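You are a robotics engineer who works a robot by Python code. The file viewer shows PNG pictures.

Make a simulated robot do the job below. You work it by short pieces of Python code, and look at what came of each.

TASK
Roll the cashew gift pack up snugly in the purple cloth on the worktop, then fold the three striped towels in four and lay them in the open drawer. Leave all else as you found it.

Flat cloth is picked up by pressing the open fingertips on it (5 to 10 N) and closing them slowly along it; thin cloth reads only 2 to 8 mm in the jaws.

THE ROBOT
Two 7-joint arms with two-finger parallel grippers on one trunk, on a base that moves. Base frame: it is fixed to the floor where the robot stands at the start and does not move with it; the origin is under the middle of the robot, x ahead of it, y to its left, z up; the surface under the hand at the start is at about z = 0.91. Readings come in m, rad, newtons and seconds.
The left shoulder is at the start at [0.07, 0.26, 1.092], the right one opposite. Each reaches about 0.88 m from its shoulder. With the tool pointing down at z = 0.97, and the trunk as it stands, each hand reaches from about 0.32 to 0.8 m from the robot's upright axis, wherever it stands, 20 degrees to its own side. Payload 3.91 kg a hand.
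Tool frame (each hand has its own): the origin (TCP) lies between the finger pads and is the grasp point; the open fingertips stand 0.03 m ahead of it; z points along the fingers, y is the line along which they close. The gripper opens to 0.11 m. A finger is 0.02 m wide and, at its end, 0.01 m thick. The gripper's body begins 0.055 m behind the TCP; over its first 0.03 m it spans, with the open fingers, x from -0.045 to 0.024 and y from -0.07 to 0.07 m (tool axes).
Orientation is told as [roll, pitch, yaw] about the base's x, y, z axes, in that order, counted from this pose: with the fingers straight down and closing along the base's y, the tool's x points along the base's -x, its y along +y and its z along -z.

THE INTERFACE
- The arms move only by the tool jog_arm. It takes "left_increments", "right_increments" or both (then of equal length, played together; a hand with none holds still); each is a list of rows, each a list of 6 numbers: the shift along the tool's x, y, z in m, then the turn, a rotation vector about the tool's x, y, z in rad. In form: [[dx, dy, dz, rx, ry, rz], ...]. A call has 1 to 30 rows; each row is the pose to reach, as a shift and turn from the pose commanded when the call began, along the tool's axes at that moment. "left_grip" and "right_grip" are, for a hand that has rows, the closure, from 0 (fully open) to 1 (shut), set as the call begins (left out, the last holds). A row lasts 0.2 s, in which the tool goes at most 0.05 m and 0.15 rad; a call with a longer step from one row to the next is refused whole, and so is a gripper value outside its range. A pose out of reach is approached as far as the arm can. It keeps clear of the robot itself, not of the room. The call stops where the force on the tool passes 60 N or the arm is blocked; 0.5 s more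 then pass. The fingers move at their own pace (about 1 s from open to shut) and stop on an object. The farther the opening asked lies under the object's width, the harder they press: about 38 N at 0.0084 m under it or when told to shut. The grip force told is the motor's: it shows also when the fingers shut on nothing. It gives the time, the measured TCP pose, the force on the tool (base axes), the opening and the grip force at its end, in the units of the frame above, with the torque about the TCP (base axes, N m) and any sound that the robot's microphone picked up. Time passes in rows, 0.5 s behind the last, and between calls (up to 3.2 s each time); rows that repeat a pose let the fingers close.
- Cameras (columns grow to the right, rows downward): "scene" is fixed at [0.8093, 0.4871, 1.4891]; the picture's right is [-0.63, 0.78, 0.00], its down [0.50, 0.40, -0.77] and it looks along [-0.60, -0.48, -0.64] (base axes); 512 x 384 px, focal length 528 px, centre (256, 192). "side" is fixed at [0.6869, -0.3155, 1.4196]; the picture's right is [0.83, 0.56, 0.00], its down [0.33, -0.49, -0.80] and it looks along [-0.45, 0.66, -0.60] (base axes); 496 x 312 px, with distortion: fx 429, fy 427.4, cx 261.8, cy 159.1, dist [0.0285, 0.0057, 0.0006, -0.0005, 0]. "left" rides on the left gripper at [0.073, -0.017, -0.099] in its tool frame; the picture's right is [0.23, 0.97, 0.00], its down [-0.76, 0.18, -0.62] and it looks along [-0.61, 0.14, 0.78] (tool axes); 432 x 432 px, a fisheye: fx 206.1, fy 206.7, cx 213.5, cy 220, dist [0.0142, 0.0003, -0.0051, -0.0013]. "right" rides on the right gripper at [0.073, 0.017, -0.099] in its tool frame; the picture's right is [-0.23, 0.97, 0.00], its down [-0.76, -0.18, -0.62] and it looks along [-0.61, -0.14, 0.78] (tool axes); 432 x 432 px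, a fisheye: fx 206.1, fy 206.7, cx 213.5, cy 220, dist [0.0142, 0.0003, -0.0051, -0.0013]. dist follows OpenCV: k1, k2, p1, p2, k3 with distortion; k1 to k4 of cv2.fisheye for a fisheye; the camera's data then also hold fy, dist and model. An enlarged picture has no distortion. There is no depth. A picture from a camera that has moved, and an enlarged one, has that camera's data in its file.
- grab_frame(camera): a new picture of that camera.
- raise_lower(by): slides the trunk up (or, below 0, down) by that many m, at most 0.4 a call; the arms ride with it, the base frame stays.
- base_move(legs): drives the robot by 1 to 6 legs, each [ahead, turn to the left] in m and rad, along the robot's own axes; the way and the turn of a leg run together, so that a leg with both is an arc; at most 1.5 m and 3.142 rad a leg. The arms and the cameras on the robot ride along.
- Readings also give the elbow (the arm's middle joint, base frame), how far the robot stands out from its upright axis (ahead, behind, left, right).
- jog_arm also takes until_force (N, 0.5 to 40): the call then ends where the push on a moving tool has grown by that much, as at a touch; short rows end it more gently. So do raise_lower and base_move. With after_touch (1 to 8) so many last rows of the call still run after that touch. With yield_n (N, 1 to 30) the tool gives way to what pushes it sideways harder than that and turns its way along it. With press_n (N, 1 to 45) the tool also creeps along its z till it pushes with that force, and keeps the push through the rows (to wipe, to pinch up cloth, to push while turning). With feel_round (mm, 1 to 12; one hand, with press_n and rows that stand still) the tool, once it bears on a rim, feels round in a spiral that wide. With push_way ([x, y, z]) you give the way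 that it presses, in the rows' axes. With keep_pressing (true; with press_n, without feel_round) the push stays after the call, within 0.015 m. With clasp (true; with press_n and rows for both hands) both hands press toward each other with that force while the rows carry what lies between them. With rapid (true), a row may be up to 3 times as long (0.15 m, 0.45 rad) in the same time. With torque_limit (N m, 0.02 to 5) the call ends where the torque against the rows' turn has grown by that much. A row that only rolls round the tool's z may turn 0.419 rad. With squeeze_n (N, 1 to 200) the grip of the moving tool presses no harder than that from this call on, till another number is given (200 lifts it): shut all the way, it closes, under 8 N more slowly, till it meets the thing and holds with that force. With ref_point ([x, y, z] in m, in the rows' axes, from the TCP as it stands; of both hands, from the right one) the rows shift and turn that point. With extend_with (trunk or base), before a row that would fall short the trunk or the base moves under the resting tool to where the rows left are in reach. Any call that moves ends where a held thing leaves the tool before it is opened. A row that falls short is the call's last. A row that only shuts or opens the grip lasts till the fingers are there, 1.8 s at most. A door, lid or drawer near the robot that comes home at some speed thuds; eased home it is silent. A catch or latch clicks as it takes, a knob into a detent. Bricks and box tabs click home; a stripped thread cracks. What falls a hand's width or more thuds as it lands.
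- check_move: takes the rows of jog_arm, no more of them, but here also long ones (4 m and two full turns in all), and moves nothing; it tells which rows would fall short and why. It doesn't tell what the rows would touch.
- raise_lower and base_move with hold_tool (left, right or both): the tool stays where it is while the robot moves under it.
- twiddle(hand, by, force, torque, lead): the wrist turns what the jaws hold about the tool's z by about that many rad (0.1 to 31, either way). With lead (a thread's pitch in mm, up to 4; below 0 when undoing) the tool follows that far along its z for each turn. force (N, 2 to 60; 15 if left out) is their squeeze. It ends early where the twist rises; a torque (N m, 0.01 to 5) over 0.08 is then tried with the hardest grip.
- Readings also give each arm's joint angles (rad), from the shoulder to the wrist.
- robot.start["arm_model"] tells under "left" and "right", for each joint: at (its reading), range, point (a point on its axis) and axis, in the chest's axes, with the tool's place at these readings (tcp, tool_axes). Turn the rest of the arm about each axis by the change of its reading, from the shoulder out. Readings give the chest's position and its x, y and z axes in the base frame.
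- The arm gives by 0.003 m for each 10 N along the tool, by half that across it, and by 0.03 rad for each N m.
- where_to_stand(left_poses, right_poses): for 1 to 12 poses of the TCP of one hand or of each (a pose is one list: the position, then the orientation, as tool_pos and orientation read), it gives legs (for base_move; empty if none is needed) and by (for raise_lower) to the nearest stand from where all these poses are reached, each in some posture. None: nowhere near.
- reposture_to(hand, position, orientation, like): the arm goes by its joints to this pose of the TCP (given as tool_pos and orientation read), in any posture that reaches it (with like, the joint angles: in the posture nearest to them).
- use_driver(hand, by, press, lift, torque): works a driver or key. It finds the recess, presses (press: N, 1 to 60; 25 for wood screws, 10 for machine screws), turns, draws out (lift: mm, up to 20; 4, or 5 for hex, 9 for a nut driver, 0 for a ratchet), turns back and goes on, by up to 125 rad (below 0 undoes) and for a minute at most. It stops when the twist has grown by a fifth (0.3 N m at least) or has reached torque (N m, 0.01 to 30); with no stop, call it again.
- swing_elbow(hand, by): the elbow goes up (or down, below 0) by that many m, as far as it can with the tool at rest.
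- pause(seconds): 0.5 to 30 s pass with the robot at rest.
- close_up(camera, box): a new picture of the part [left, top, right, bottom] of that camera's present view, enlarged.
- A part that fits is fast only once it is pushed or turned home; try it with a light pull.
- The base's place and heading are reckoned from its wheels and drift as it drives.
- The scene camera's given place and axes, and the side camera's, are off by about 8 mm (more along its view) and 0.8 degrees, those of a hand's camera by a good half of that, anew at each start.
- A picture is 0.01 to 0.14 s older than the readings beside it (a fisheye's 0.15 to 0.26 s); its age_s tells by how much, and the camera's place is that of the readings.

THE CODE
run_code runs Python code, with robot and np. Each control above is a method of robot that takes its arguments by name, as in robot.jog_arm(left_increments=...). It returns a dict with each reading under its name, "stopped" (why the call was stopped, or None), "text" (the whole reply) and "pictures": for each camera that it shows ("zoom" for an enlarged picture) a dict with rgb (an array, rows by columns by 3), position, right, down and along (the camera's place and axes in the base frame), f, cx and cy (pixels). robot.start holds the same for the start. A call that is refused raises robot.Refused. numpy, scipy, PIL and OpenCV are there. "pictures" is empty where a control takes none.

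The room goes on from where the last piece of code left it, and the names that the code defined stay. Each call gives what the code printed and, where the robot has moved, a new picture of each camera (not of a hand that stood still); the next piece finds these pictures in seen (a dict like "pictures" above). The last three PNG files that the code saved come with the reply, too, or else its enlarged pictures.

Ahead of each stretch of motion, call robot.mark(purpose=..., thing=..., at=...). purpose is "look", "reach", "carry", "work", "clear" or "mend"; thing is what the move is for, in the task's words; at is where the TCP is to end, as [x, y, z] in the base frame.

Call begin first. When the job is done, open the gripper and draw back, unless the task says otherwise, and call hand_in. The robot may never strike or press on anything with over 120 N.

Request:
begin()

```text
The code runs in /workdir/runs/start0.
clock: 0.0
left_tool_pos: [0.4869, 0.4049, 1.0727]
left_orientation: [-0.003, 0.0, 0.0]
left_ft_force: [0.0, 0.0, 0.0]
left_torque: [0.0, 0.0, 0.0]
left_width: 0.11
left_grip_force: 0.0
left_joint angles: [-0.552, 2.452, 0.688, 1.717, -1.361, 0.698, 2.328]
left_elbow: [0.25, 0.486, 1.339]
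right_tool_pos: [0.455, -0.0422, 1.1448]
right_orientation: [0.0, 0.0, 0.0]
right_ft_force: [0.0, 0.0, 0.0]
right_torque: [0.0, 0.0, 0.0]
right_width: 0.11
right_grip_force: 0.0
right_joint angles: [2.765, -0.049, -2.389, 1.677, -0.504, 1.101, -2.873]
right_elbow: [0.23, -0.221, 1.434]
trunk travel left (down, up): [-0.602, 0.338]
robot x, y, heading: [-0.0024, 0.0003, -0.002]
stands out: [0.54, 0.28, 0.57, 0.33]
chest position: [0.0002, 0.0002, 1.092]
chest axes: [[1.0, 0.0, -0.0001], [0.0, 1.0, -0.0002], [0.0001, 0.0002, 1.0]]
at 0 s; pictures: scene, right, left, side
```

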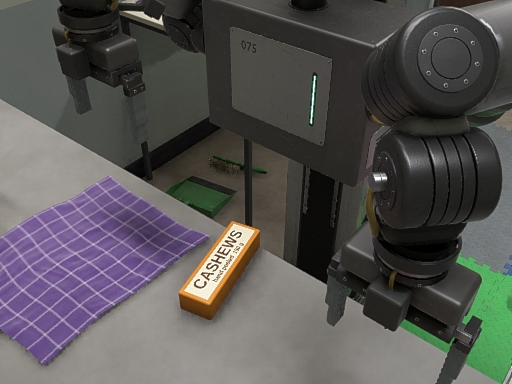

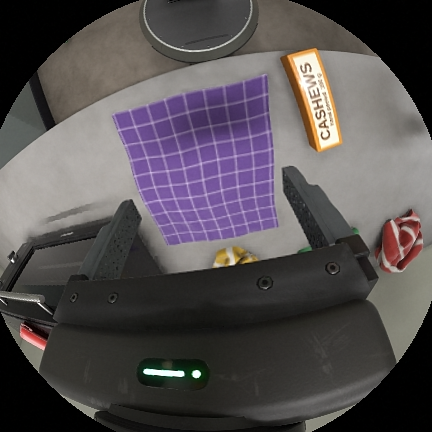

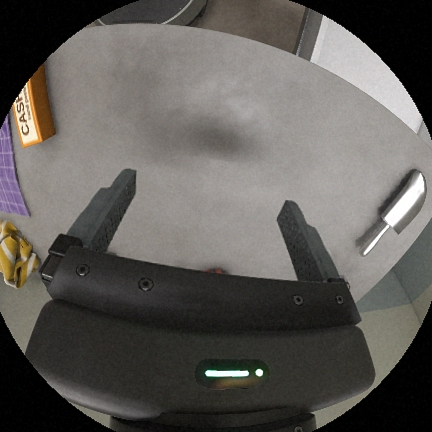

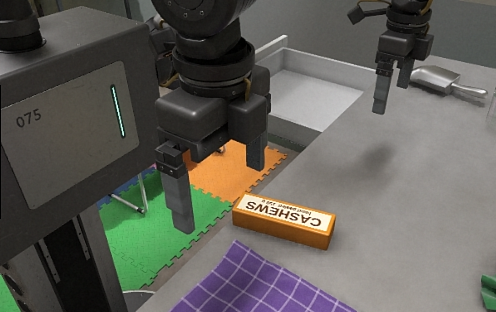

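```python
import pprint
for k,v in robot.start.items():
    if k=='pictures':
        for c,p in v.items():
            print(c,{a:(b if a!='rgb' else b.shape) for a,b in p.items()})
    elif k=='text': pass
    else: pprint.pprint((k,v))
from PIL import Image
import cv2
for c in ['right','left','scene']:
    p=robot.start['pictures'][c]
    Image.fromarray(p['rgb']).resize((p['rgb'].shape[1]*2+200,p['rgb'].shape[0]*2+200),Image.LANCZOS).save(f's_{c}.png')
```

```text
('stopped', None)
('clock', 0.0)
('left_tool_pos', [0.4869, 0.4049, 1.0727])
('left_orientation', [-0.003, 0.0, 0.0])
('left_ft_force', [0.0, 0.0, 0.0])
('left_torque', [0.0, 0.0, 0.0])
('left_width', 0.11)
('left_grip_force', 0.0)
('left_joint angles', [-0.552, 2.452, 0.688, 1.717, -1.361, 0.698, 2.328])
('left_elbow', [0.25, 0.486, 1.339])
('right_tool_pos', [0.455, -0.0422, 1.1448])
('right_orientation', [0.0, 0.0, 0.0])
('right_ft_force', [0.0, 0.0, 0.0])
('right_torque', [0.0, 0.0, 0.0])
('right_width', 0.11)
('right_grip_force', 0.0)
('right_joint angles', [2.765, -0.049, -2.389, 1.677, -0.504, 1.101, -2.873])
('right_elbow', [0.23, -0.221, 1.434])
('trunk travel left (down, up)', [-0.602, 0.338])
('robot x, y, heading', [-0.0024, 0.0003, -0.002])
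('stands out', [0.54, 0.28, 0.57, 0.33])
('chest position', [0.0002, 0.0002, 1.092])
('chest axes',
 [[1.0, 0.0, -0.0001], [0.0, 1.0, -0.0002], [0.0001, 0.0002, 1.0]])
scene {'position': array([0.8093, 0.4871, 1.4891]), 'right': array([-0.6275,  0.7786,  0.    ]), 'down': array([ 0.4982,  0.4015, -0.7685]), 'along': array([-0.5984, -0.4822, -0.6399]), 'f': 527.5, 'cx': 256.0, 'cy': 192.0, 'age_s': 0.035, 'rgb': (384, 512, 3)}
right {'position': array([ 0.3817, -0.025 ,  1.2441]), 'right': array([2.260e-01, 9.742e-01, 9.000e-04]), 'down': array([ 0.7616, -0.1773,  0.6233]), 'along': array([ 0.6074, -0.1402, -0.7819]), 'f': 206.1, 'cx': 213.5, 'cy': 220.0, 'fy': 206.7, 'dist': array([ 0.0142,  0.0003, -0.0051, -0.0013]), 'model': 'fisheye', 'age_s': 0.204, 'rgb': (432, 432, 3)}
left {'position': array([0.4138, 0.3886, 1.172 ]), 'right': array([-0.2289,  0.9735, -0.0031]), 'down': array([0.7609, 0.1808, 0.6231]), 'along': array([ 0.6072,  0.1402, -0.7821]), 'f': 206.1, 'cx': 213.5, 'cy': 220.0, 'fy': 206.7, 'dist': array([ 0.0142,  0.0003, -0.0051, -0.0013]), 'model': 'fisheye', 'age_s': 0.161, 'rgb': (432, 432, 3)}
side {'position': array([ 0.6869, -0.3155,  1.4196]), 'right': array([0.827 , 0.5621, 0.    ]), 'down': array([ 0.3348, -0.4926, -0.8033]), 'along': array([-0.4516,  0.6644, -0.5956]), 'f': 429.0, 'cx': 261.8, 'cy': 159.1, 'fy': 427.4, 'dist': array([ 0.0285,  0.0057,  0.0006, -0.0005,  0.    ]), 'model': 'radial', 'age_s': 0.019, 'rgb': (312, 496, 3)}
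('arm_model',
 {'left': {'at': [-0.55152,
                  2.45149,
                  0.68679,
                  1.71671,
                  -1.36205,
                  0.69796,
                  2.32862],
           'axis': [[0.0, -1.0, -0.0002],
                    [0.8518, 0.0001, -0.5239],
                    [-0.404, -0.6365, -0.657],
                    [0.2823, 0.5964, -0.7514],
                    [-0.5263, -0.5586, -0.6411],
                    [-0.7262, 0.6875, -0.003],
                    [-0.0008, 0.0035, 1.0]],
           'point': [[0.0698, 0.1876, 0.0001],
                     [0.0698, 0.26, 0.0001],
                     [0.1157, 0.3322, 0.0747],
                     [0.2497, 0.4857, 0.2468],
                     [0.4522, 0.3692, 0.2305],
                     [0.4865, 0.4052, 0.171],
                     [0.4865, 0.405, 0.116]],
           'range': [[-1.15192, 2.96706],
                     [-0.40143, 2.56563],
                     [-2.56563, 2.56563],
                     [0.03491, 2.51327],
                     [-1.46608, 1.46608],
                     [-2.00713, 2.00713],
                     [-3.00197, 3.00197]],
           'slides': [False, False, False, False, False, False, False],
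           'tcp': [0.4866, 0.4045, -0.019],
           'tool_axes': [[-1.0, 0.0001, -0.0008],
                         [0.0002, 1.0, -0.0035],
                         [0.0008, -0.0035, -1.0]]},
  'right': {'at': [2.76478,
                   -0.04817,
                   -2.3897,
                   1.67691,
                   -0.50405,
                   1.10113,
                   -2.87211],
            'axis': [[0.0, -1.0, -0.0002],
                     [0.9299, 0.0001, -0.3678],
                     [0.3674, 0.048, 0.9288],
                     [-0.6481, 0.7295, 0.2186],
                     [0.436, 0.12, 0.8919],
                     [-0.2659, 0.964, 0.0003],
                     [0.0003, 0.0004, -1.0]],
            'point': [[0.0698, -0.188, 0.0001],
                      [0.0698, -0.2603, 0.0],
                      [0.1116, -0.2549, 0.1055],
                      [0.2296, -0.221, 0.3422],
                      [0.388, -0.061, 0.278],
                      [0.4547, -0.0426, 0.243],
                      [0.4547, -0.0426, 0.188]],
            'range': [[-1.15192, 2.96706],
                      [-0.40143, 2.56563],
                      [-2.56563, 2.56563],
                      [0.03491, 2.51327],
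                      [-1.46608, 1.46608],
                      [-2.00713, 2.00713],
                      [-3.00197, 3.00197]],
            'slides': [False, False, False, False, False, False, False],
            'tcp': [0.4547, -0.0426, 0.053],
            'tool_axes': [[-1.0, 0.0003, -0.0003],
                          [0.0003, 1.0, 0.0004],
                          [0.0003, 0.0004, -1.0]]}})
at 0 s; pictures: s_right.png, s_left.png, s_scene.png
```

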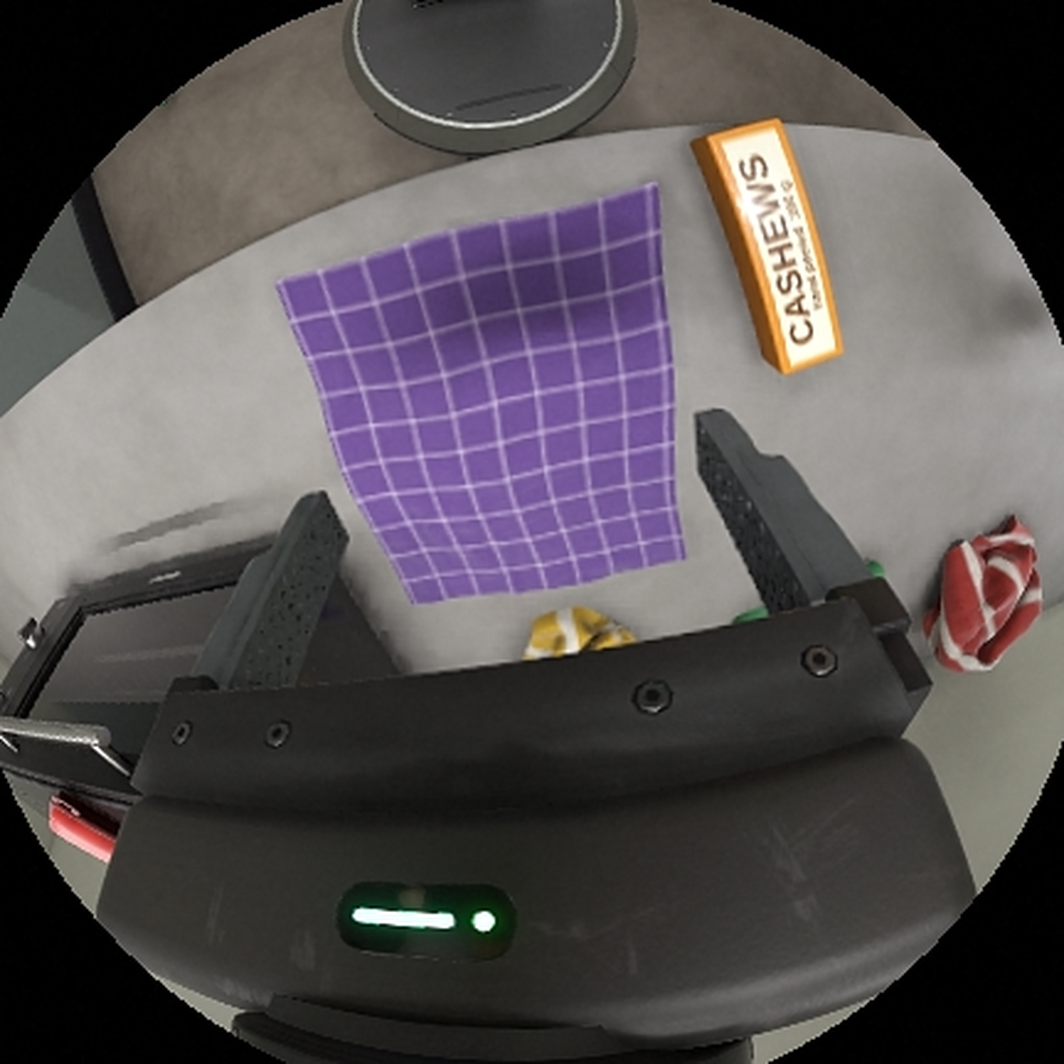

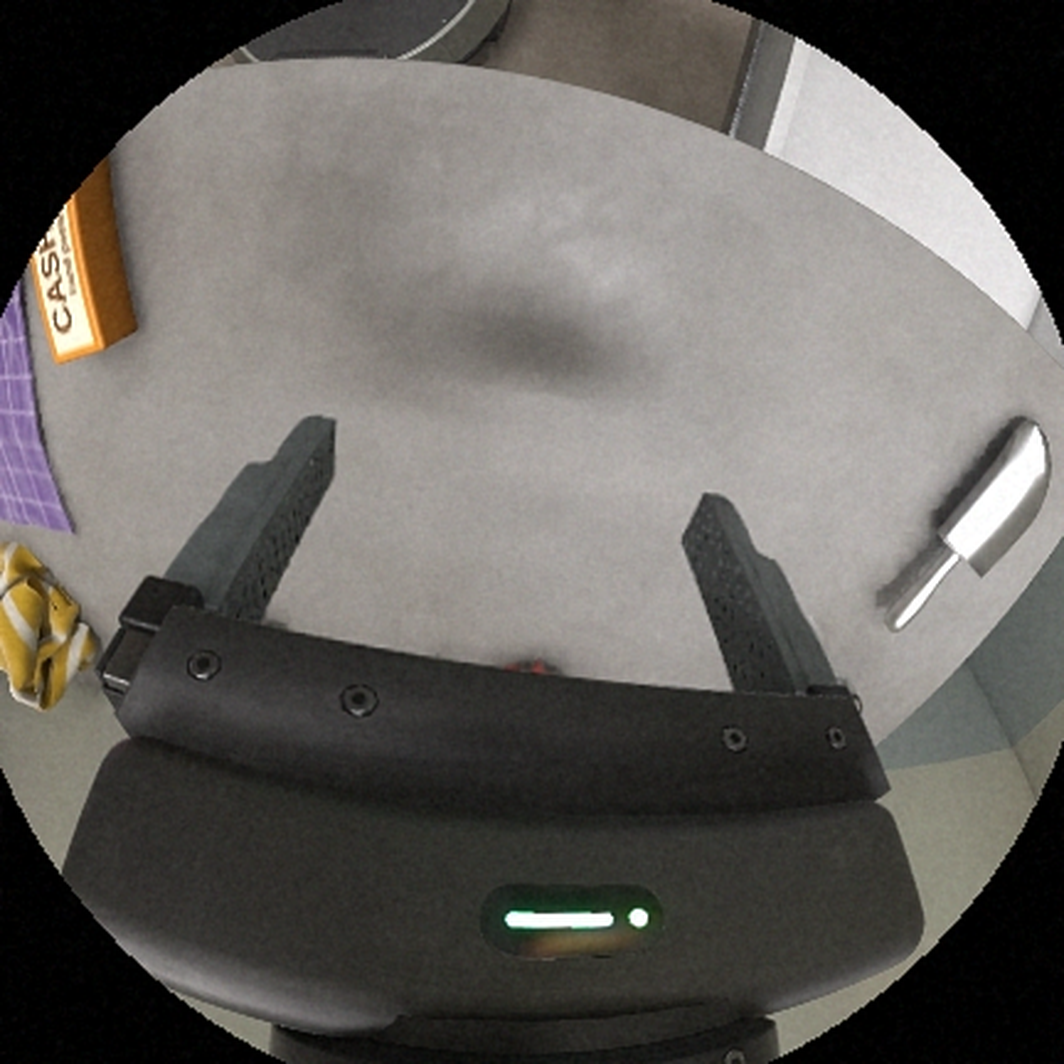

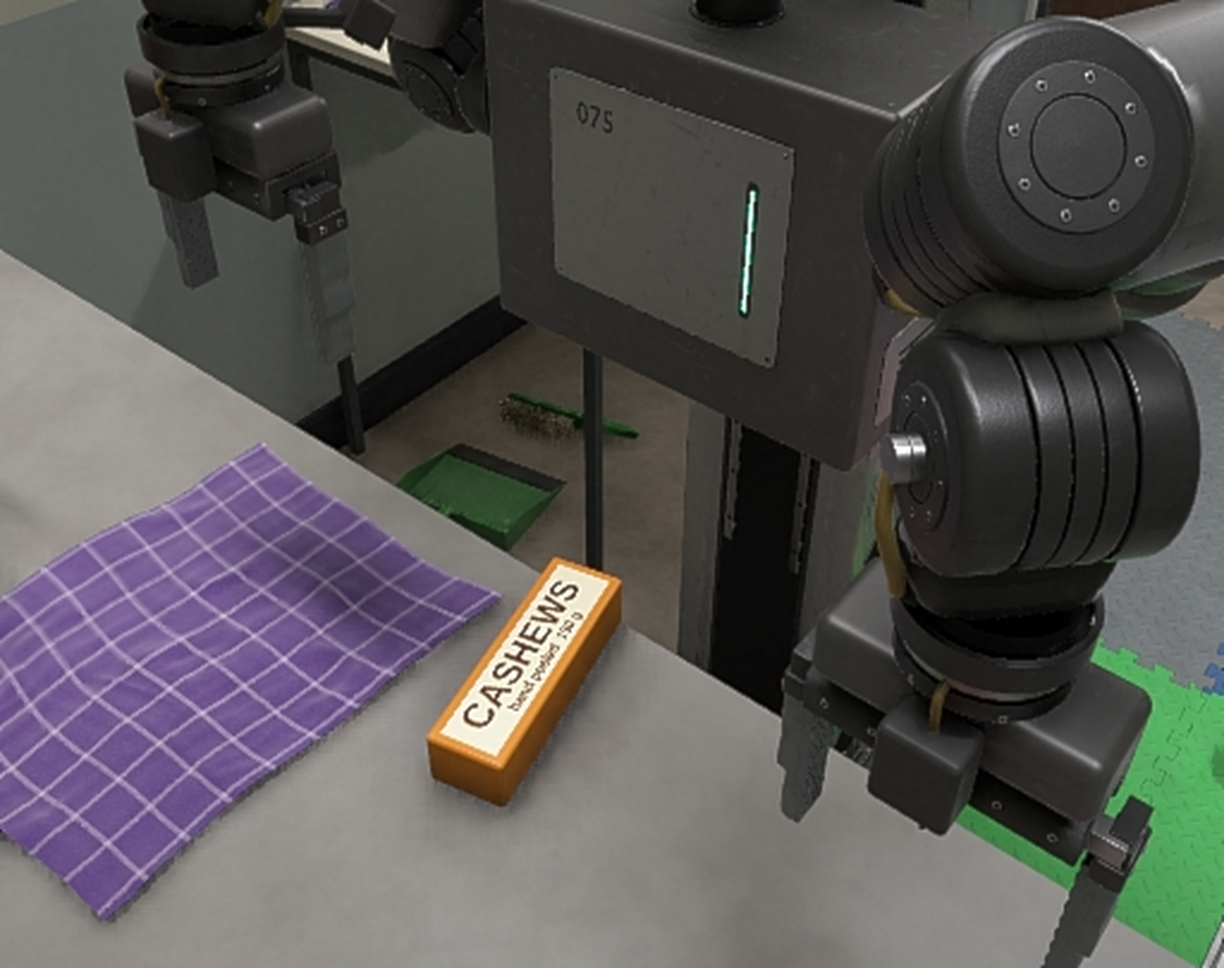

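```python
import numpy as np, cv2
from PIL import Image, ImageDraw
from scipy.spatial.transform import Rotation as Rot
np.set_printoptions(precision=4,suppress=True)
def camR(p): return np.array([p['right'],p['down'],p['along']],float)
def proj(p,P):
    P=np.asarray(P,float); sh=P.shape[:-1]; P=P.reshape(-1,3)
    Q=(P-np.array(p['position']))@camR(p).T
    fx=p['f']; fy=p.get('fy',fx); m=p.get('model')
    if m=='fisheye':
        r=np.hypot(Q[:,0],Q[:,1])+1e-12; th=np.arctan2(r,Q[:,2]); k=p['dist']
        td=th*(1+k[0]*th**2+k[1]*th**4+k[2]*th**6+k[3]*th**8)
        u=fx*td*Q[:,0]/r+p['cx']; v=fy*td*Q[:,1]/r+p['cy']
        bad=th>1.35
    else:
        z=np.where(Q[:,2]>1e-3,Q[:,2],1e-3); x=Q[:,0]/z; y=Q[:,1]/z; bad=Q[:,2]<=1e-3
        if m=='radial':
            k=p['dist']; r2=x*x+y*y; s=1+k[0]*r2+k[1]*r2**2+k[4]*r2**3
            x,y=x*s+2*k[2]*x*y+k[3]*(r2+2*x*x), y*s+k[2]*(r2+2*y*y)+2*k[3]*x*y
        u=fx*x+p['cx']; v=fy*y+p['cy']
    u=np.where(bad,-1e4,u); v=np.where(bad,-1e4,v)
    return np.stack([u,v],-1).reshape(sh+(2,))
def ray(p,uv):
    fx=p['f']; fy=p.get('fy',fx); m=p.get('model')
    x=(uv[0]-p['cx'])/fx; y=(uv[1]-p['cy'])/fy
    if m=='fisheye':
        td=np.hypot(x,y)+1e-12; th=td; k=p['dist']
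        for _ in range(20): th=td/(1+k[0]*th**2+k[1]*th**4+k[2]*th**6+k[3]*th**8)
        d=np.array([np.sin(th)*x/td,np.sin(th)*y/td,np.cos(th)])
    else:
        if m=='radial':
            k=p['dist']; x0,y0=x,y
            for _ in range(20):
                r2=x*x+y*y; s=1+k[0]*r2+k[1]*r2**2+k[4]*r2**3
                x=(x0-2*k[2]*x*y-k[3]*(r2+2*x*x))/s; y=(y0-k[2]*(r2+2*y*y)-2*k[3]*x*y)/s
        d=np.array([x,y,1.])
    d=camR(p).T@d
    return d/np.linalg.norm(d)
def onz(p,uv,z):
    d=ray(p,uv); o=np.array(p['position']); return o+d*(z-o[2])/d[2]
def tri(obs):
    A=np.zeros((3,3)); b=np.zeros(3)
    for p,uv in obs:
        d=ray(p,uv); M=np.eye(3)-np.outer(d,d); A+=M; b+=M@np.array(p['position'])
    X=np.linalg.solve(A,b)
    res=[np.linalg.norm(np.cross(X-np.array(p['position']),ray(p,uv))) for p,uv in obs]
    return X,np.array(res)
def ortho(p,z,xr,yr,res=0.001,grid=0.05,name=None):
    # top view: up = +x, left = +y
    xs=np.arange(xr[1],xr[0],-res); ys=np.arange(yr[1],yr[0],-res)
    X,Y=np.meshgrid(xs,ys,indexing='ij')
    uv=proj(p,np.stack([X,Y,np.full_like(X,z)],-1)).astype(np.float32)
    im=cv2.remap(np.ascontiguousarray(p['rgb']),uv[...,0],uv[...,1],cv2.INTER_CUBIC)
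    im=np.ascontiguousarray(im)
    if grid:
        ov=im.copy()
        for g in np.arange(np.ceil(xr[0]/grid)*grid,xr[1],grid):
            r=int(round((xr[1]-g)/res)); cv2.line(ov,(0,r),(im.shape[1],r),(0,255,255),1)
        for g in np.arange(np.ceil(yr[0]/grid)*grid,yr[1],grid):
            c=int(round((yr[1]-g)/res)); cv2.line(ov,(c,0),(c,im.shape[0]),(0,255,255),1)
        im=cv2.addWeighted(ov,0.25,im,0.75,0)
        for g in np.arange(np.ceil(xr[0]/grid)*grid,xr[1],grid):
            r=int(round((xr[1]-g)/res)); cv2.putText(im,f'{g:.2f}',(2,r-2),0,0.38,(255,255,0),1)
        for g in np.arange(np.ceil(yr[0]/grid)*grid,yr[1],grid):
            c=int(round((yr[1]-g)/res)); cv2.putText(im,f'{g:.2f}',(c+1,12),0,0.38,(255,255,0),1)
    if name: Image.fromarray(im).save(name)
    return im
P0=robot.start['pictures']
ortho(P0['right'],0.91,(0.15,1.05),(-0.7,0.7),0.00125,name='o1.png')
ortho(P0['left'],0.91,(0.0,1.05),(-0.1,1.3),0.00125,name='o2.png')
a=ortho(P0['scene'],0.91,(0.15,0.9),(-0.4,0.6),0.00125)
b=ortho(P0['side'],0.91,(-0.1,1.0),(-0.3,1.2),0.00125,name='o3.png')
```

```text
at 0 s; pictures: o1.png, o2.png, o3.png
```

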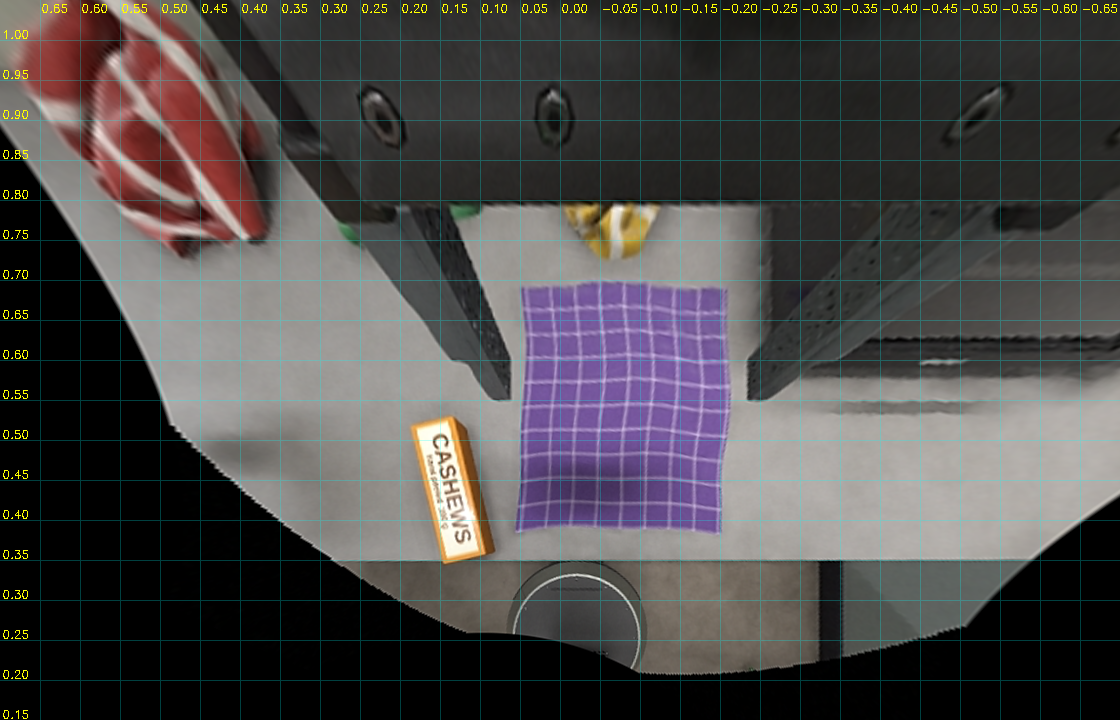

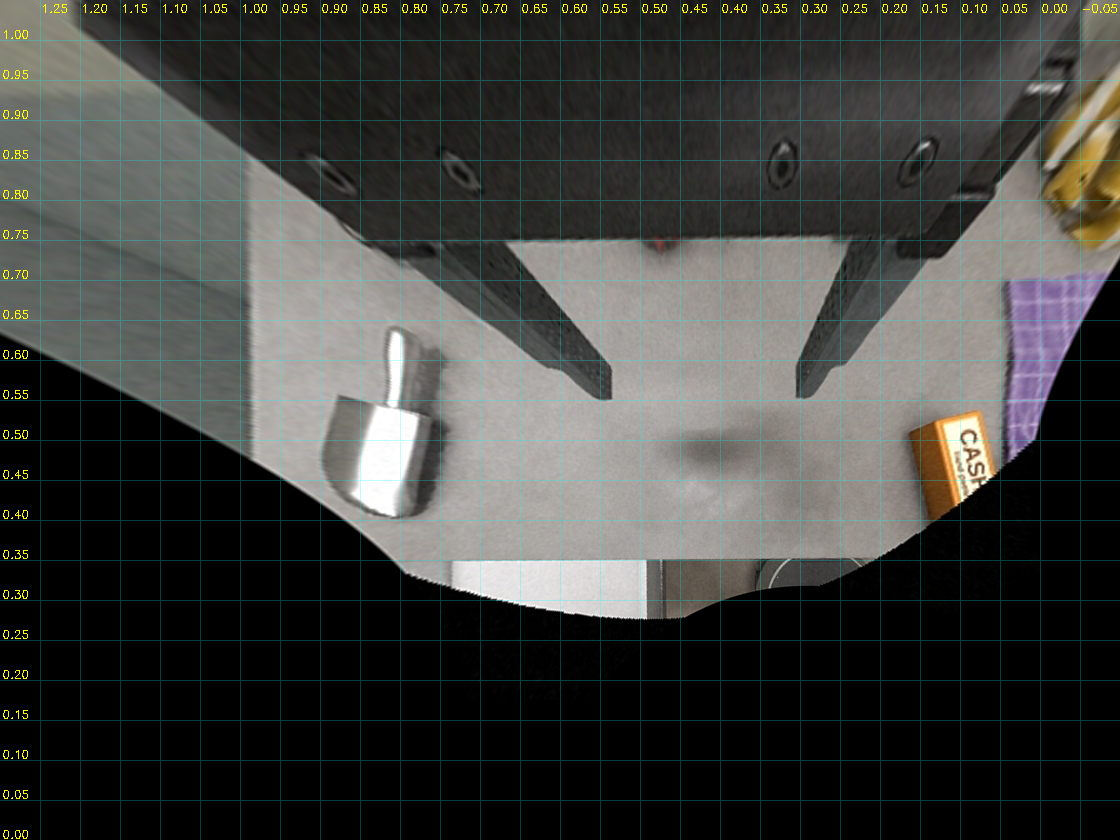

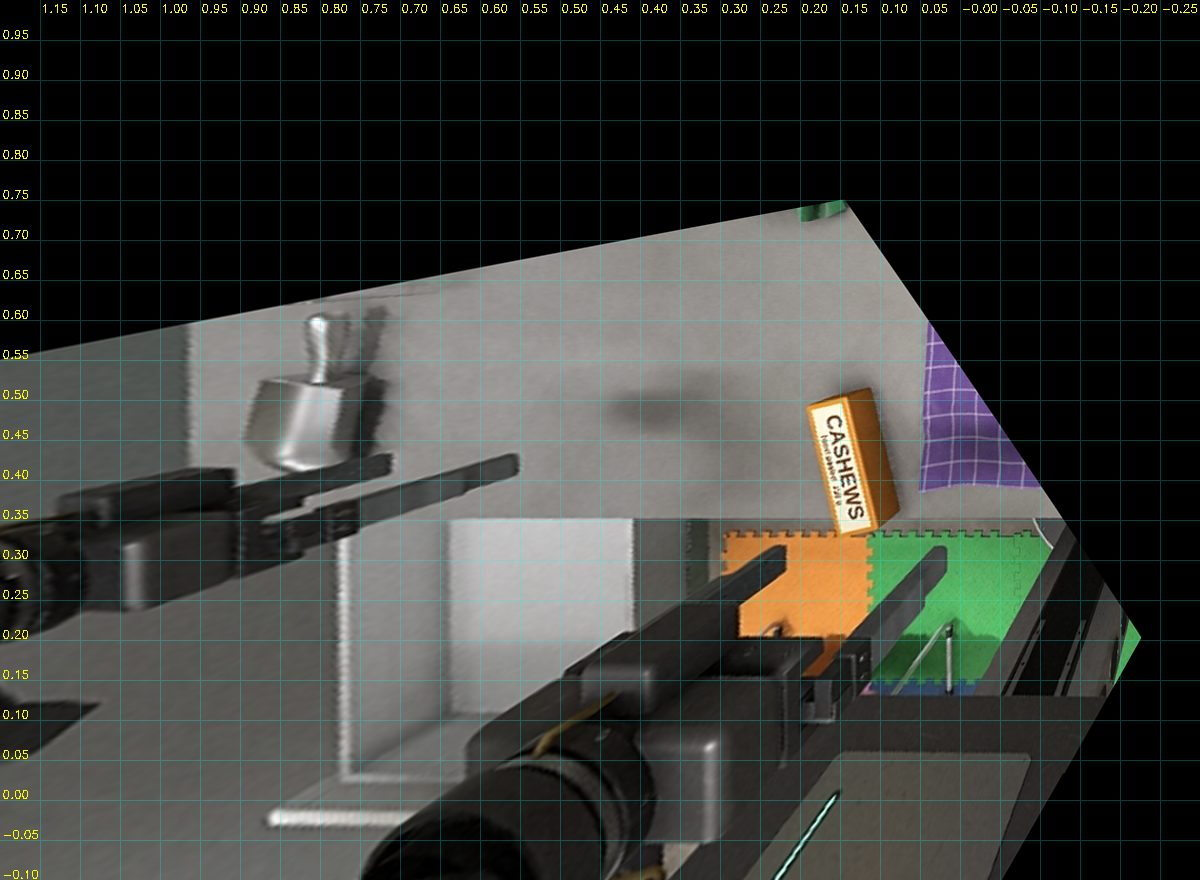

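```python
z1=robot.close_up(camera='scene',box=[150,200,290,330])['pictures']['zoom']
z2=robot.close_up(camera='side',box=[215,170,355,270])['pictures']['zoom']
z3=robot.close_up(camera='side',box=[230,20,400,150])['pictures']['zoom']
for z in (z1,z2,z3): print({a:(b if a!='rgb' else b.shape) for a,b in z.items()})
```

```text
{'position': array([0.8093, 0.4871, 1.4891]), 'right': array([-0.6275,  0.7786,  0.    ]), 'down': array([ 0.4982,  0.4015, -0.7685]), 'along': array([-0.5984, -0.4822, -0.6399]), 'f': 1558.2, 'cx': 362.3, 'cy': -23.6, 'age_s': 0.035, 'rgb': (384, 512, 3)}
{'position': array([ 0.6869, -0.3155,  1.4196]), 'right': array([0.827 , 0.5621, 0.    ]), 'down': array([ 0.3348, -0.4926, -0.8033]), 'along': array([-0.4516,  0.6644, -0.5956]), 'f': 1335.6, 'cx': 175.8, 'cy': -34.1, 'age_s': 0.019, 'rgb': (312, 496, 3)}
{'position': array([ 0.6869, -0.3155,  1.4196]), 'right': array([0.827 , 0.5621, 0.    ]), 'down': array([ 0.3348, -0.4926, -0.8033]), 'along': array([-0.4516,  0.6644, -0.5956]), 'f': 1027.0, 'cx': 121.0, 'cy': 333.3, 'age_s': 0.019, 'rgb': (312, 496, 3)}
at 0 s; pictures: 002_zoom.png, 003_zoom.png, 004_zoom.png
```

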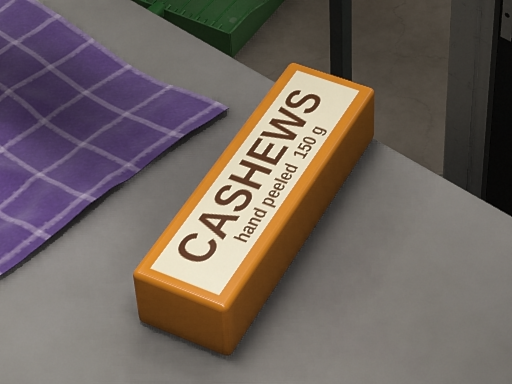

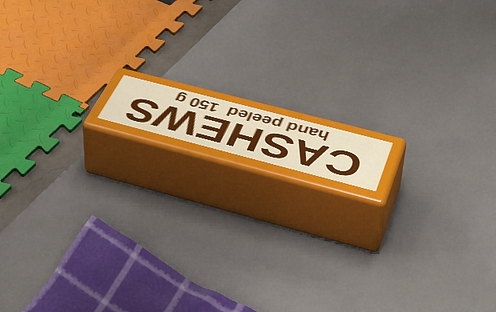

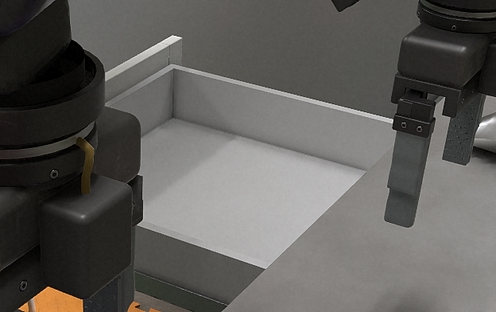

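```python
z4=robot.close_up(camera='right',box=[352,190,432,290])['pictures']['zoom']
z5=robot.close_up(camera='left',box=[0,205,70,300])['pictures']['zoom']
z6=robot.close_up(camera='right',box=[250,35,370,165])['pictures']['zoom']
for z in (z4,z5,z6): print({a:(b if a!='rgb' else b.shape) for a,b in z.items()})
```

```text
{'position': array([ 0.3817, -0.025 ,  1.2441]), 'right': array([0.226 , 0.9742, 0.0009]), 'down': array([ 0.7616, -0.1773,  0.6233]), 'along': array([ 0.6074, -0.1402, -0.7819]), 'f': 388.7, 'cx': -307.9, 'cy': 145.0, 'age_s': 0.204, 'rgb': (432, 432, 3)}
{'position': array([0.4138, 0.3886, 1.172 ]), 'right': array([-0.2289,  0.9735, -0.0031]), 'down': array([0.7609, 0.1808, 0.6231]), 'along': array([ 0.6072,  0.1402, -0.7821]), 'f': 428.8, 'cx': 787.9, 'cy': 93.6, 'age_s': 0.161, 'rgb': (432, 432, 3)}
{'position': array([ 0.3817, -0.025 ,  1.2441]), 'right': array([0.226 , 0.9742, 0.0009]), 'down': array([ 0.7616, -0.1773,  0.6233]), 'along': array([ 0.6074, -0.1402, -0.7819]), 'f': 220.3, 'cx': -40.6, 'cy': 472.2, 'age_s': 0.204, 'rgb': (432, 432, 3)}
at 0 s; pictures: 005_zoom.png, 006_zoom.png, 007_zoom.png
```

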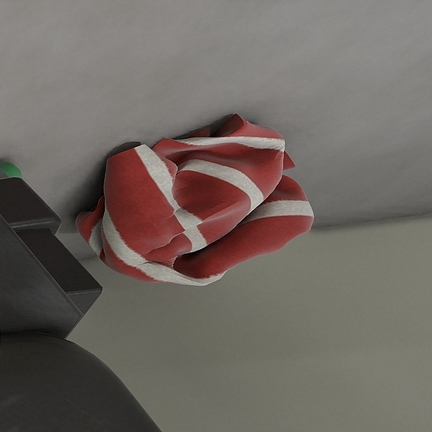

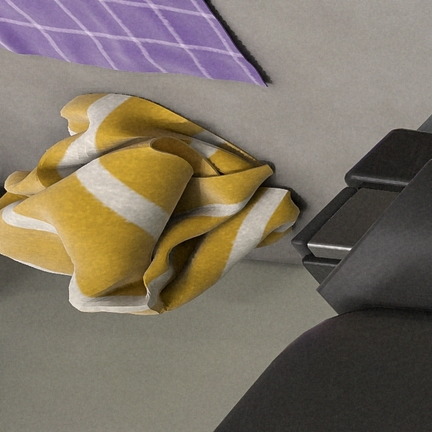

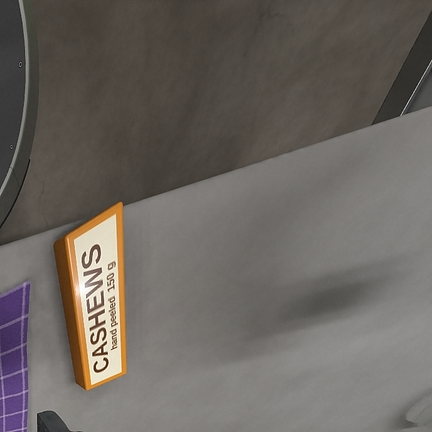

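```python
sc=dict(a=(133,272),b=(229,305),c=(291,63),d=(374,89),a0=(139,323),b0=(229,356),c0=None,d0=(375,138),K=(227,109))
sd=dict(a=(389,202),b=(406,140),c=(83,122),d=(117,68),a0=(379,251),c0=(86,171),K=(93,215))
rt=dict(a=(88,388),b=(127,374),c=(65,238),d=(122,202),a0=(76,380),c0=(54,243),K=(28,281))
for k in ['a','b','c','d','a0','c0','K']:
    obs=[(z,d[k]) for z,d in ((z1,sc),(z2,sd),(z6,rt)) if d.get(k)]
    X,r=tri(obs); print(k,X,r)
for k in ['a0','c0','K']: print(k,[onz(z,d[k],0.91) for z,d in ((z1,sc),(z2,sd),(z6,rt)) if d.get(k)])
for k in 'abcd': print(k,[onz(z,d[k],0.946) for z,d in ((z1,sc),(z2,sd),(z6,rt)) if d.get(k)])
s=432/1064
for uv in [(276,283),(657,182),(686,558),(414,604)]:
    print(onz(P0['right'],((uv[0]+.5)*s-.5,(uv[1]+.5)*s-.5),0.913))
z7=robot.close_up(camera='right',box=[0,180,200,380])['pictures']['zoom']
z8=robot.close_up(camera='scene',box=[310,200,512,384])['pictures']['zoom']
z9=robot.close_up(camera='side',box=[110,40,330,250])['pictures']['zoom']
```

```text
a [0.5176 0.1222 0.9367] [0.0026 0.0015 0.0024]
b [0.5062 0.1677 0.9382] [0.001  0.0038 0.0035]
c [0.3619 0.0833 0.9343] [0.0055 0.0049 0.0021]
d [0.3503 0.13   0.9346] [0.0055 0.0047 0.0039]
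a0 [0.517  0.1214 0.9001] [0.0034 0.0023 0.002 ]
c0 [0.3593 0.084  0.9011] [0.0023 0.0023]
K [0.3861 0.0565 0.9017] [0.0046 0.0044 0.0006]
a0 [array([0.5253, 0.1268, 0.91  ]), array([0.5179, 0.1128, 0.91  ]), array([0.5126, 0.1191, 0.91  ])]
c0 [array([0.3638, 0.075 , 0.91  ]), array([0.3612, 0.0831, 0.91  ])]
K [array([0.3975, 0.0637, 0.91  ]), array([0.3858, 0.0521, 0.91  ]), array([0.3859, 0.0551, 0.91  ])]
a [array([0.5248, 0.1272, 0.946 ]), array([0.5197, 0.1128, 0.946 ]), array([0.5128, 0.1201, 0.946 ])]
b [array([0.5116, 0.1728, 0.946 ]), array([0.5074, 0.1559, 0.946 ]), array([0.5055, 0.1664, 0.946 ])]
c [array([0.3781, 0.0929, 0.946 ]), array([0.3641, 0.0745, 0.946 ]), array([0.3623, 0.0814, 0.946 ])]
d [array([0.3664, 0.1377, 0.946 ]), array([0.3536, 0.1184, 0.946 ]), array([0.3509, 0.1286, 0.946 ])]
[ 0.3839 -0.1982  0.913 ]
[0.3853 0.0557 0.913 ]
[0.6878 0.049  0.913 ]
[ 0.6868 -0.2046  0.913 ]
at 0 s; pictures: 008_zoom.png, 009_zoom.png, 010_zoom.png
```

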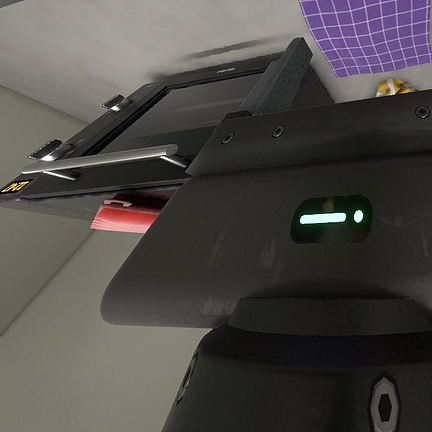

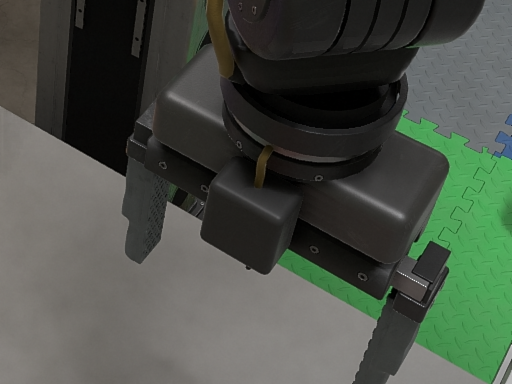

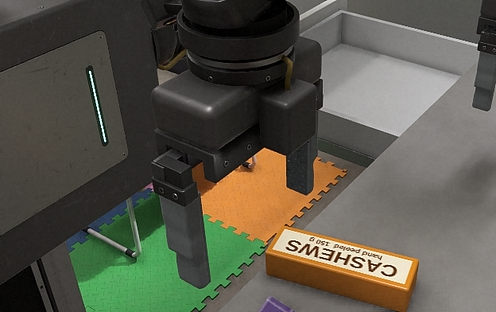

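```python
from scipy.optimize import least_squares
AM=robot.start['arm_model']
R0=np.diag([-1.,1.,-1.])
def rpy2R(o): return Rot.from_euler('xyz',o).as_matrix()@R0
def R2rpy(R): return Rot.from_matrix(R@R0.T).as_euler('xyz')
def _rod(a,t):
    K=np.array([[0,-a[2],a[1]],[a[2],0,-a[0]],[-a[1],a[0],0]]); return np.eye(3)+np.sin(t)*K+(1-np.cos(t))*K@K
MD={}
for h in ('left','right'):
    m=AM[h]; ax=np.array(m['axis']); ax/=np.linalg.norm(ax,axis=1)[:,None]
    MD[h]=dict(at=np.array(m['at']),ax=ax,pt=np.array(m['point']),rng=np.array(m['range']),tcp=np.array(m['tcp']),T=np.array(m['tool_axes']).T)
def fk(h,q,full=False):
    m=MD[h]; R=np.eye(3); t=np.zeros(3); pts=[]; axs=[]
    for i in range(7):
        pts.append(R@m['pt'][i]+t); axs.append(R@m['ax'][i])
        Ri=_rod(m['ax'][i],q[i]-m['at'][i]); t=R@(m['pt'][i]-Ri@m['pt'][i])+t; R=R@Ri
    p=R@m['tcp']+t; Rt=R@m['T']
    return (p,Rt,np.array(pts),np.array(axs)) if full else (p,Rt)
def ik(h,p,R,q0,w=0.02):
    m=MD[h]; lo,hi=m['rng'][:,0]+0.03,m['rng'][:,1]-0.03
    def f(q):
        a,B=fk(h,q); return np.r_[(a-p)*10,Rot.from_matrix(B@R.T).as_rotvec()*2,w*(q-q0)]
    r=least_squares(f,np.clip(q0,lo+1e-4,hi-1e-4),bounds=(lo,hi),max_nfev=60)
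    return r.x,np.linalg.norm(r.fun[:3])/10,np.linalg.norm(r.fun[3:6])/2
for h in ('left','right'):
    p,R,pts,axs=fk(h,np.zeros(7),True); print(h,p,'\n',R,'\n',pts,'\n',axs)
rng=np.random.default_rng(0)
for h,P in (('left',[0.5,0.35,0.95]),('right',[0.5,-0.1,0.95])):
  for cz in (1.092,1.3):
    print(h,cz)
    for yaw in (0,-np.pi/2,np.pi/2,np.pi):
        sols=[]
        for k in range(14):
            m=MD[h]; q0=rng.uniform(m['rng'][:,0],m['rng'][:,1])
            q,e,er=ik(h,np.array(P)-[0,0,cz],rpy2R([0,0,yaw]),q0,0.001)
            if e<0.002 and er<0.01:
                mg=np.min(np.minimum(q-m['rng'][:,0],m['rng'][:,1]-q)); sols.append((mg,q))
        sols.sort(key=lambda s:-s[0])
        for mg,q in sols[:3]: print('  yaw %.2f mg %.2f'%(yaw,mg),q.round(2),(fk(h,q,True)[2][3]+[0,0,cz]).round(2))
```

```text
left [ 0.0699  0.2602 -0.878 ] 
 [[-1.     -0.0002  0.0001]
 [-0.0003  1.      0.0002]
 [-0.0001  0.0002 -1.    ]] 
 [[ 0.0698  0.1876  0.0001]
 [ 0.0698  0.26    0.0001]
 [ 0.0698  0.2601 -0.1134]
 [ 0.1009  0.2601 -0.3783]
 [ 0.0698  0.2602 -0.6104]
 [ 0.0698  0.2602 -0.688 ]
 [ 0.0699  0.2602 -0.743 ]] 
 [[ 0.     -1.     -0.0002]
 [ 1.     -0.      0.0001]
 [-0.0001 -0.0002  1.    ]
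 [ 0.0001 -1.     -0.0002]
 [ 1.      0.0001  0.0002]
 [ 0.0002 -1.     -0.0002]
 [-0.0001 -0.0002  1.    ]]
right [ 0.0698 -0.2602 -0.8779] 
 [[-1.      0.      0.0002]
 [ 0.      1.      0.0002]
 [-0.0002  0.0002 -1.    ]] 
 [[ 0.0698 -0.188   0.0001]
 [ 0.0698 -0.2603  0.0002]
 [ 0.0697 -0.2603 -0.1134]
 [ 0.1008 -0.2603 -0.3783]
 [ 0.0698 -0.2603 -0.6103]
 [ 0.0698 -0.2602 -0.6879]
 [ 0.0698 -0.2602 -0.7429]] 
 [[ 0.     -1.     -0.0002]
 [-1.      0.     -0.0002]
 [ 0.0001  0.0002 -1.    ]
 [ 0.     -1.     -0.0002]
 [-1.      0.0001 -0.0001]
 [-0.0001 -1.     -0.0002]
 [ 0.0002  0.0002 -1.    ]]
left 1.092
  yaw 0.00 mg 0.09 [-0.78  2.48  0.69  1.9  -1.07  0.46  2.65] [0.31 0.48 1.3 ]
  yaw 0.00 mg 0.03 [-0.73  2.54  0.56  1.91 -0.94  0.49  2.68] [0.3  0.46 1.31]
  yaw 0.00 mg 0.03 [ 2.4   0.63 -2.54  1.91 -0.99  0.48  2.67] [0.3  0.47 1.31]
  yaw -1.57 mg 0.12 [-0.82  2.45  0.78  1.89 -1.15  0.44  1.06] [0.31 0.49 1.28]
  yaw -1.57 mg 0.06 [ 2.22 -0.34  2.17  1.9   1.04  0.47  1.64] [0.37 0.16 1.3 ]
  yaw -1.57 mg 0.03 [ 2.4   0.63 -2.54  1.91 -0.99  0.48  1.1 ] [0.3  0.47 1.31]
  yaw 1.57 mg 0.06 [ 2.15  0.78 -2.05  1.86 -1.41  0.37 -2.13] [0.32 0.51 1.24]
  yaw 1.57 mg 0.05 [ 2.21 -0.35  2.14  1.9   1.07  0.46 -1.49] [0.37 0.16 1.29]
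  yaw 1.57 mg 0.03 [ 2.16 -0.37  2.06  1.89  1.16  0.44 -1.47] [0.38 0.15 1.28]
  yaw 3.14 mg 0.17 [ 2.23  0.75 -2.19  1.87 -1.29  0.4  -0.54] [0.31 0.5  1.26]
  yaw 3.14 mg 0.03 [ 2.12  0.79 -2.01  1.86 -1.44  0.36 -0.56] [0.32 0.51 1.23]
  yaw 3.14 mg 0.03 [ 2.12  0.79 -2.01  1.86 -1.44  0.36 -0.56] [0.32 0.51 1.23]
left 1.3
  yaw 0.00 mg 0.09 [ 1.46  0.83 -1.7   1.74 -1.37 -0.11  2.48] [0.35 0.52 1.27]
  yaw 0.00 mg 0.03 [ 1.4   0.83 -1.6   1.73 -1.44 -0.14  2.46] [0.34 0.52 1.25]
  yaw 0.00 mg 0.03 [ 1.4   0.83 -1.6   1.73 -1.44 -0.14  2.46] [0.34 0.52 1.25]
  yaw -1.57 mg 0.29 [ 1.64  0.79 -2.01  1.77 -1.18 -0.03  0.96] [0.36 0.51 1.31]
  yaw -1.57 mg 0.12 [ 1.8  -0.28  2.3   1.81  0.88  0.07  1.67] [0.43 0.18 1.36]
  yaw -1.57 mg 0.12 [ 1.87 -0.21  2.45  1.82  0.72  0.11  1.62] [0.43 0.2  1.39]
  yaw 1.57 mg 0.30 [ 1.65  0.79 -2.03  1.77 -1.17 -0.02 -2.18] [0.36 0.51 1.31]
  yaw 1.57 mg 0.21 [ 1.82  0.7  -2.35  1.8  -0.93  0.06 -2.1 ] [0.37 0.49 1.35]
  yaw 1.57 mg 0.12 [ 1.49  0.83 -1.74  1.75 -1.35 -0.1  -2.23] [0.35 0.52 1.27]
  yaw 3.14 mg 0.15 [ 1.83 -0.25  2.37  1.81  0.81  0.09  0.08] [0.43 0.19 1.37]
  yaw 3.14 mg 0.03 [ 1.65 -0.37  2.03  1.78  1.13 -0.01  0.19] [0.43 0.15 1.32]
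  yaw 3.14 mg 0.03 [ 1.4   0.83 -1.6   1.73 -1.44 -0.14 -0.68] [0.34 0.52 1.25]
right 1.092
  yaw 0.00 mg 0.03 [ 2.42 -0.01 -2.54  1.86 -0.47  0.6  -2.94] [ 0.34 -0.24  1.36]
  yaw -1.57 mg 0.21 [ 2.07  0.23 -1.91  1.79 -1.25  0.43 -1.6 ] [ 0.4  -0.32  1.26]
  yaw -1.57 mg 0.03 [ 1.96  0.25 -1.73  1.76 -1.44  0.36 -1.64] [ 0.42 -0.32  1.23]
  yaw -1.57 mg 0.03 [ 1.96  0.25 -1.73  1.76 -1.44  0.36 -1.64] [ 0.42 -0.32  1.23]
  yaw 1.57 mg 0.09 [ 2.    0.25 -1.79  1.77 -1.38  0.39  1.52] [ 0.41 -0.32  1.24]
  yaw 1.57 mg 0.03 [ 2.41 -0.   -2.53  1.86 -0.47  0.59  1.77] [ 0.34 -0.24  1.36]
  yaw 1.57 mg 0.03 [ 1.96  0.25 -1.73  1.76 -1.44  0.36  1.5 ] [ 0.42 -0.32  1.23]
  yaw 3.14 mg 0.17 [ 2.05  0.24 -1.86  1.78 -1.3   0.41 -0.04] [ 0.41 -0.32  1.26]
  yaw 3.14 mg 0.03 [ 1.96  0.25 -1.73  1.76 -1.44  0.36 -0.07] [ 0.42 -0.32  1.23]
right 1.3
  yaw 0.00 mg 0.03 [ 1.48  0.24 -1.74  1.65 -1.39 -0.1   2.97] [ 0.44 -0.32  1.26]
  yaw 0.00 mg 0.03 [ 1.45  0.25 -1.68  1.64 -1.44 -0.13  2.96] [ 0.44 -0.32  1.25]
  yaw -1.57 mg 0.09 [ 1.49  0.24 -1.76  1.65 -1.37 -0.09 -1.74] [ 0.44 -0.32  1.27]
  yaw -1.57 mg 0.03 [ 1.45  0.25 -1.68  1.64 -1.44 -0.13 -1.75] [ 0.44 -0.32  1.25]
  yaw 1.57 mg 0.36 [ 1.66  0.19 -2.05  1.69 -1.1   0.04  1.49] [ 0.45 -0.3   1.32]
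  yaw 1.57 mg 0.21 [ 1.57  0.22 -1.88  1.67 -1.26 -0.03  1.44] [ 0.45 -0.32  1.29]
  yaw 1.57 mg 0.10 [ 1.5   0.24 -1.76  1.65 -1.37 -0.09  1.41] [ 0.44 -0.32  1.27]
  yaw 3.14 mg 0.31 [ 1.63  0.2  -1.99  1.69 -1.16  0.01 -0.1 ] [ 0.45 -0.31  1.31]
at 0 s; pictures: none, as the robot has not moved
```

```python
from scipy.spatial.transform import Slerp
last=dict(robot.start)
cmd={h:(np.array(last[h+'_tool_pos'],float),rpy2R(last[h+'_orientation'])) for h in ('left','right')}
def meas(h): return np.array(last[h+'_tool_pos'],float),rpy2R(last[h+'_orientation'])
def Rw(yaw=0,ty=0,tx=0):
    # yaw about z first, then tilt about world y (ty>0: fingers point back to -x), then about world x (tx>0: fingers point to +y); degrees
    return (Rot.from_euler('x',tx,degrees=True)*Rot.from_euler('y',ty,degrees=True)*Rot.from_euler('z',yaw,degrees=True)).as_matrix()@R0
def tip2tcp(tip,R): return np.array(tip,float)-0.03*R[:,2]
def rows_of(h,poses):
    p0,Q=cmd[h]
    return [list(map(float,np.r_[Q.T@(np.array(p)-p0),Rot.from_matrix(Q.T@R).as_rotvec()])) for p,R in poses]
def dense(start,wps,blend=0.04):
    W=[start]+[(np.array(p,float),R) for p,R in wps]
    Ps=[W[0][0]]; Qs=[Rot.from_matrix(W[0][1]).as_quat()]
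    for (a,A),(b,B) in zip(W[:-1],W[1:]):
        rv=Rot.from_matrix(B@A.T).as_rotvec(); L=max(np.linalg.norm(b-a),np.linalg.norm(rv)/3); n=max(1,int(np.ceil(L/0.001)))
        for t in np.arange(1,n+1)/n:
            Ps.append(a+(b-a)*t); q=(Rot.from_rotvec(rv*t)*Rot.from_matrix(A)).as_quat()
            Qs.append(q if q@Qs[-1]>0 else -q)
    X=np.c_[np.array(Ps),np.array(Qs)]; N=len(X); k=int(blend/0.001/2)
    if k>0 and N>2:
        C=np.r_[np.zeros((1,7)),np.cumsum(X,0)]; i=np.arange(N); w=np.minimum(k,np.minimum(i,N-1-i))
        X=(C[i+w+1]-C[i-w])/(2*w+1)[:,None]
    X[:,3:]/=np.linalg.norm(X[:,3:],axis=1)[:,None]
    return X
def cost(X,v,w):
    d=np.linalg.norm(np.diff(X[:,:3],axis=0),axis=1); r=Rot.from_quat(X[:,3:]); a=(r[1:]*r[:-1].inv()).magnitude()
    return np.r_[0,np.cumsum(np.maximum(d/(v*0.2),a/(w*0.2))+1e-9)]
def profile(n,ease=2):
    s=np.ones(n)
    for i in range(n): s[i]=min(1,(i+1)/(ease+1),(n-i)/(ease+1))
    return np.cumsum(s)
def sample(X,c,n,ease=2):
    s=profile(n,ease); s=s/s[-1]*c[-1]; Y=np.array([np.interp(s,c,X[:,j]) for j in range(7)]).T
    return [(y[:3],Rot.from_quat(y[3:]).as_matrix()) for y in Y]
def plan(left=None,right=None,v=0.22,w=0.7,blend=0.04,ease=2,n=None):
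    D={h:dense(cmd[h],W,blend) for h,W in (('left',left),('right',right)) if W}
    Cs={h:cost(X,v,w) for h,X in D.items()}; tot=max(c[-1] for c in Cs.values())
    m=1
    while profile(m,ease)[-1]<tot: m+=1
    m=max(m,n or 0)
    return {h:sample(D[h],Cs[h],m,ease) for h in D}
def show(r,hs=('left','right')):
    for h in hs: print(h,np.array(r[h+'_tool_pos']),np.degrees(r[h+'_orientation']).round(1),'F',r[h+'_ft_force'],'w',r[h+'_width'],'g',r[h+'_grip_force'],'q',r[h+'_joint angles'])
    print('t',r['clock'],'stopped',r['stopped'])
def upd(r):
    global last
    last=dict(last); last.update(r)
def jog(P,lg=None,rg=None,quiet=False,**kw):
    n=len(next(iter(P.values()))); k=int(np.ceil(n/30)); cuts=np.linspace(0,n,k+1).round().astype(int)
    for a,b in zip(cuts[:-1],cuts[1:]):
        args={h+'_increments':rows_of(h,P[h][a:b]) for h in P}
        if a==0:
            if lg is not None: args['left_grip']=float(lg)
            if rg is not None: args['right_grip']=float(rg)
        r=robot.jog_arm(**args,**kw); upd(r); bad=False
        for h in P:
            p,R=P[h][b-1]; mp,mR=meas(h); e=np.linalg.norm(mp-p); er=Rot.from_matrix(mR@R.T).magnitude()
            if r['stopped'] or 'press_n' in kw or 'yield_n' in kw or e>0.008 or er>0.04:
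                cmd[h]=(mp,mR)
                if 'press_n' not in kw: bad=True; print('resync',h,round(e,4),round(er,3))
            else: cmd[h]=(np.array(p),R)
        if bad:
            if not quiet: print(r['text'][:600])
            break
    if not quiet: show(r,list(P))
    return r
def go(left=None,right=None,lg=None,rg=None,v=0.22,w=0.7,blend=0.04,ease=2,n=None,**kw):
    return jog(plan(left,right,v,w,blend,ease,n),lg,rg,**kw)
def G(width): return float(np.clip(1-width/0.11,0,1))
def chk(left=None,right=None):
    a={h+'_increments':rows_of(h,W) for h,W in (('left',left),('right',right)) if W}
    r=robot.check_move(**a); print(r['text']); return r
r=chk(right=[([0.434,0.126,1.03],Rw(14)),([0.434,0.126,0.95],Rw(14)),([0.45,0.1,1.03],Rw(0)),([0.53,-0.075,1.0],Rw(-90)),([0.53,-0.075,0.95],Rw(-90)),([0.53,-0.075,1.02],Rw(-90)),([0.40,-0.175,0.94],Rw(-90)),([0.48,-0.175,1.05],Rw(-90,20)),([0.60,-0.175,0.98],Rw(-90,50)),([0.53,-0.075,0.96],Rw(-90)),([0.58,-0.075,0.955],Rw(-90,62))])
r=chk(left=[([0.42,0.2,1.05],Rw(-60)),([0.40,0.025,0.94],Rw(-90)),([0.48,0.025,1.05],Rw(-90,20)),([0.60,0.025,0.98],Rw(-90,50))])
```

```text
right hand would fall short: row 1, 2, 3, 9, 10, 11 (row 1: the arm would meet the robot's body; short by 0.041 m and 0.052 rad; no clear posture reaches the last pose from here; it does with the base 0.1 m ahead and 0.0 to the left; it does with the tool turned by [0.175, -0.367, -0.332] rad about the base axes; with extend_with the robot looks for a place from which the rows are in reach)
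left hand would fall short: row 1, 2, 3, 4 (row 1: joint 2, 5 at its end (1 is at the shoulder); short by 0.016 m and 0.07 rad; no clear posture reaches the last pose from here; it does with the base 0.1 m ahead and 0.0 to the left; it does with the tool turned by [-0.244, -0.367, 0.279] rad about the base axes; with extend_with the robot looks for a place from which the rows are in reach)
at 0 s; pictures: scene, side
```

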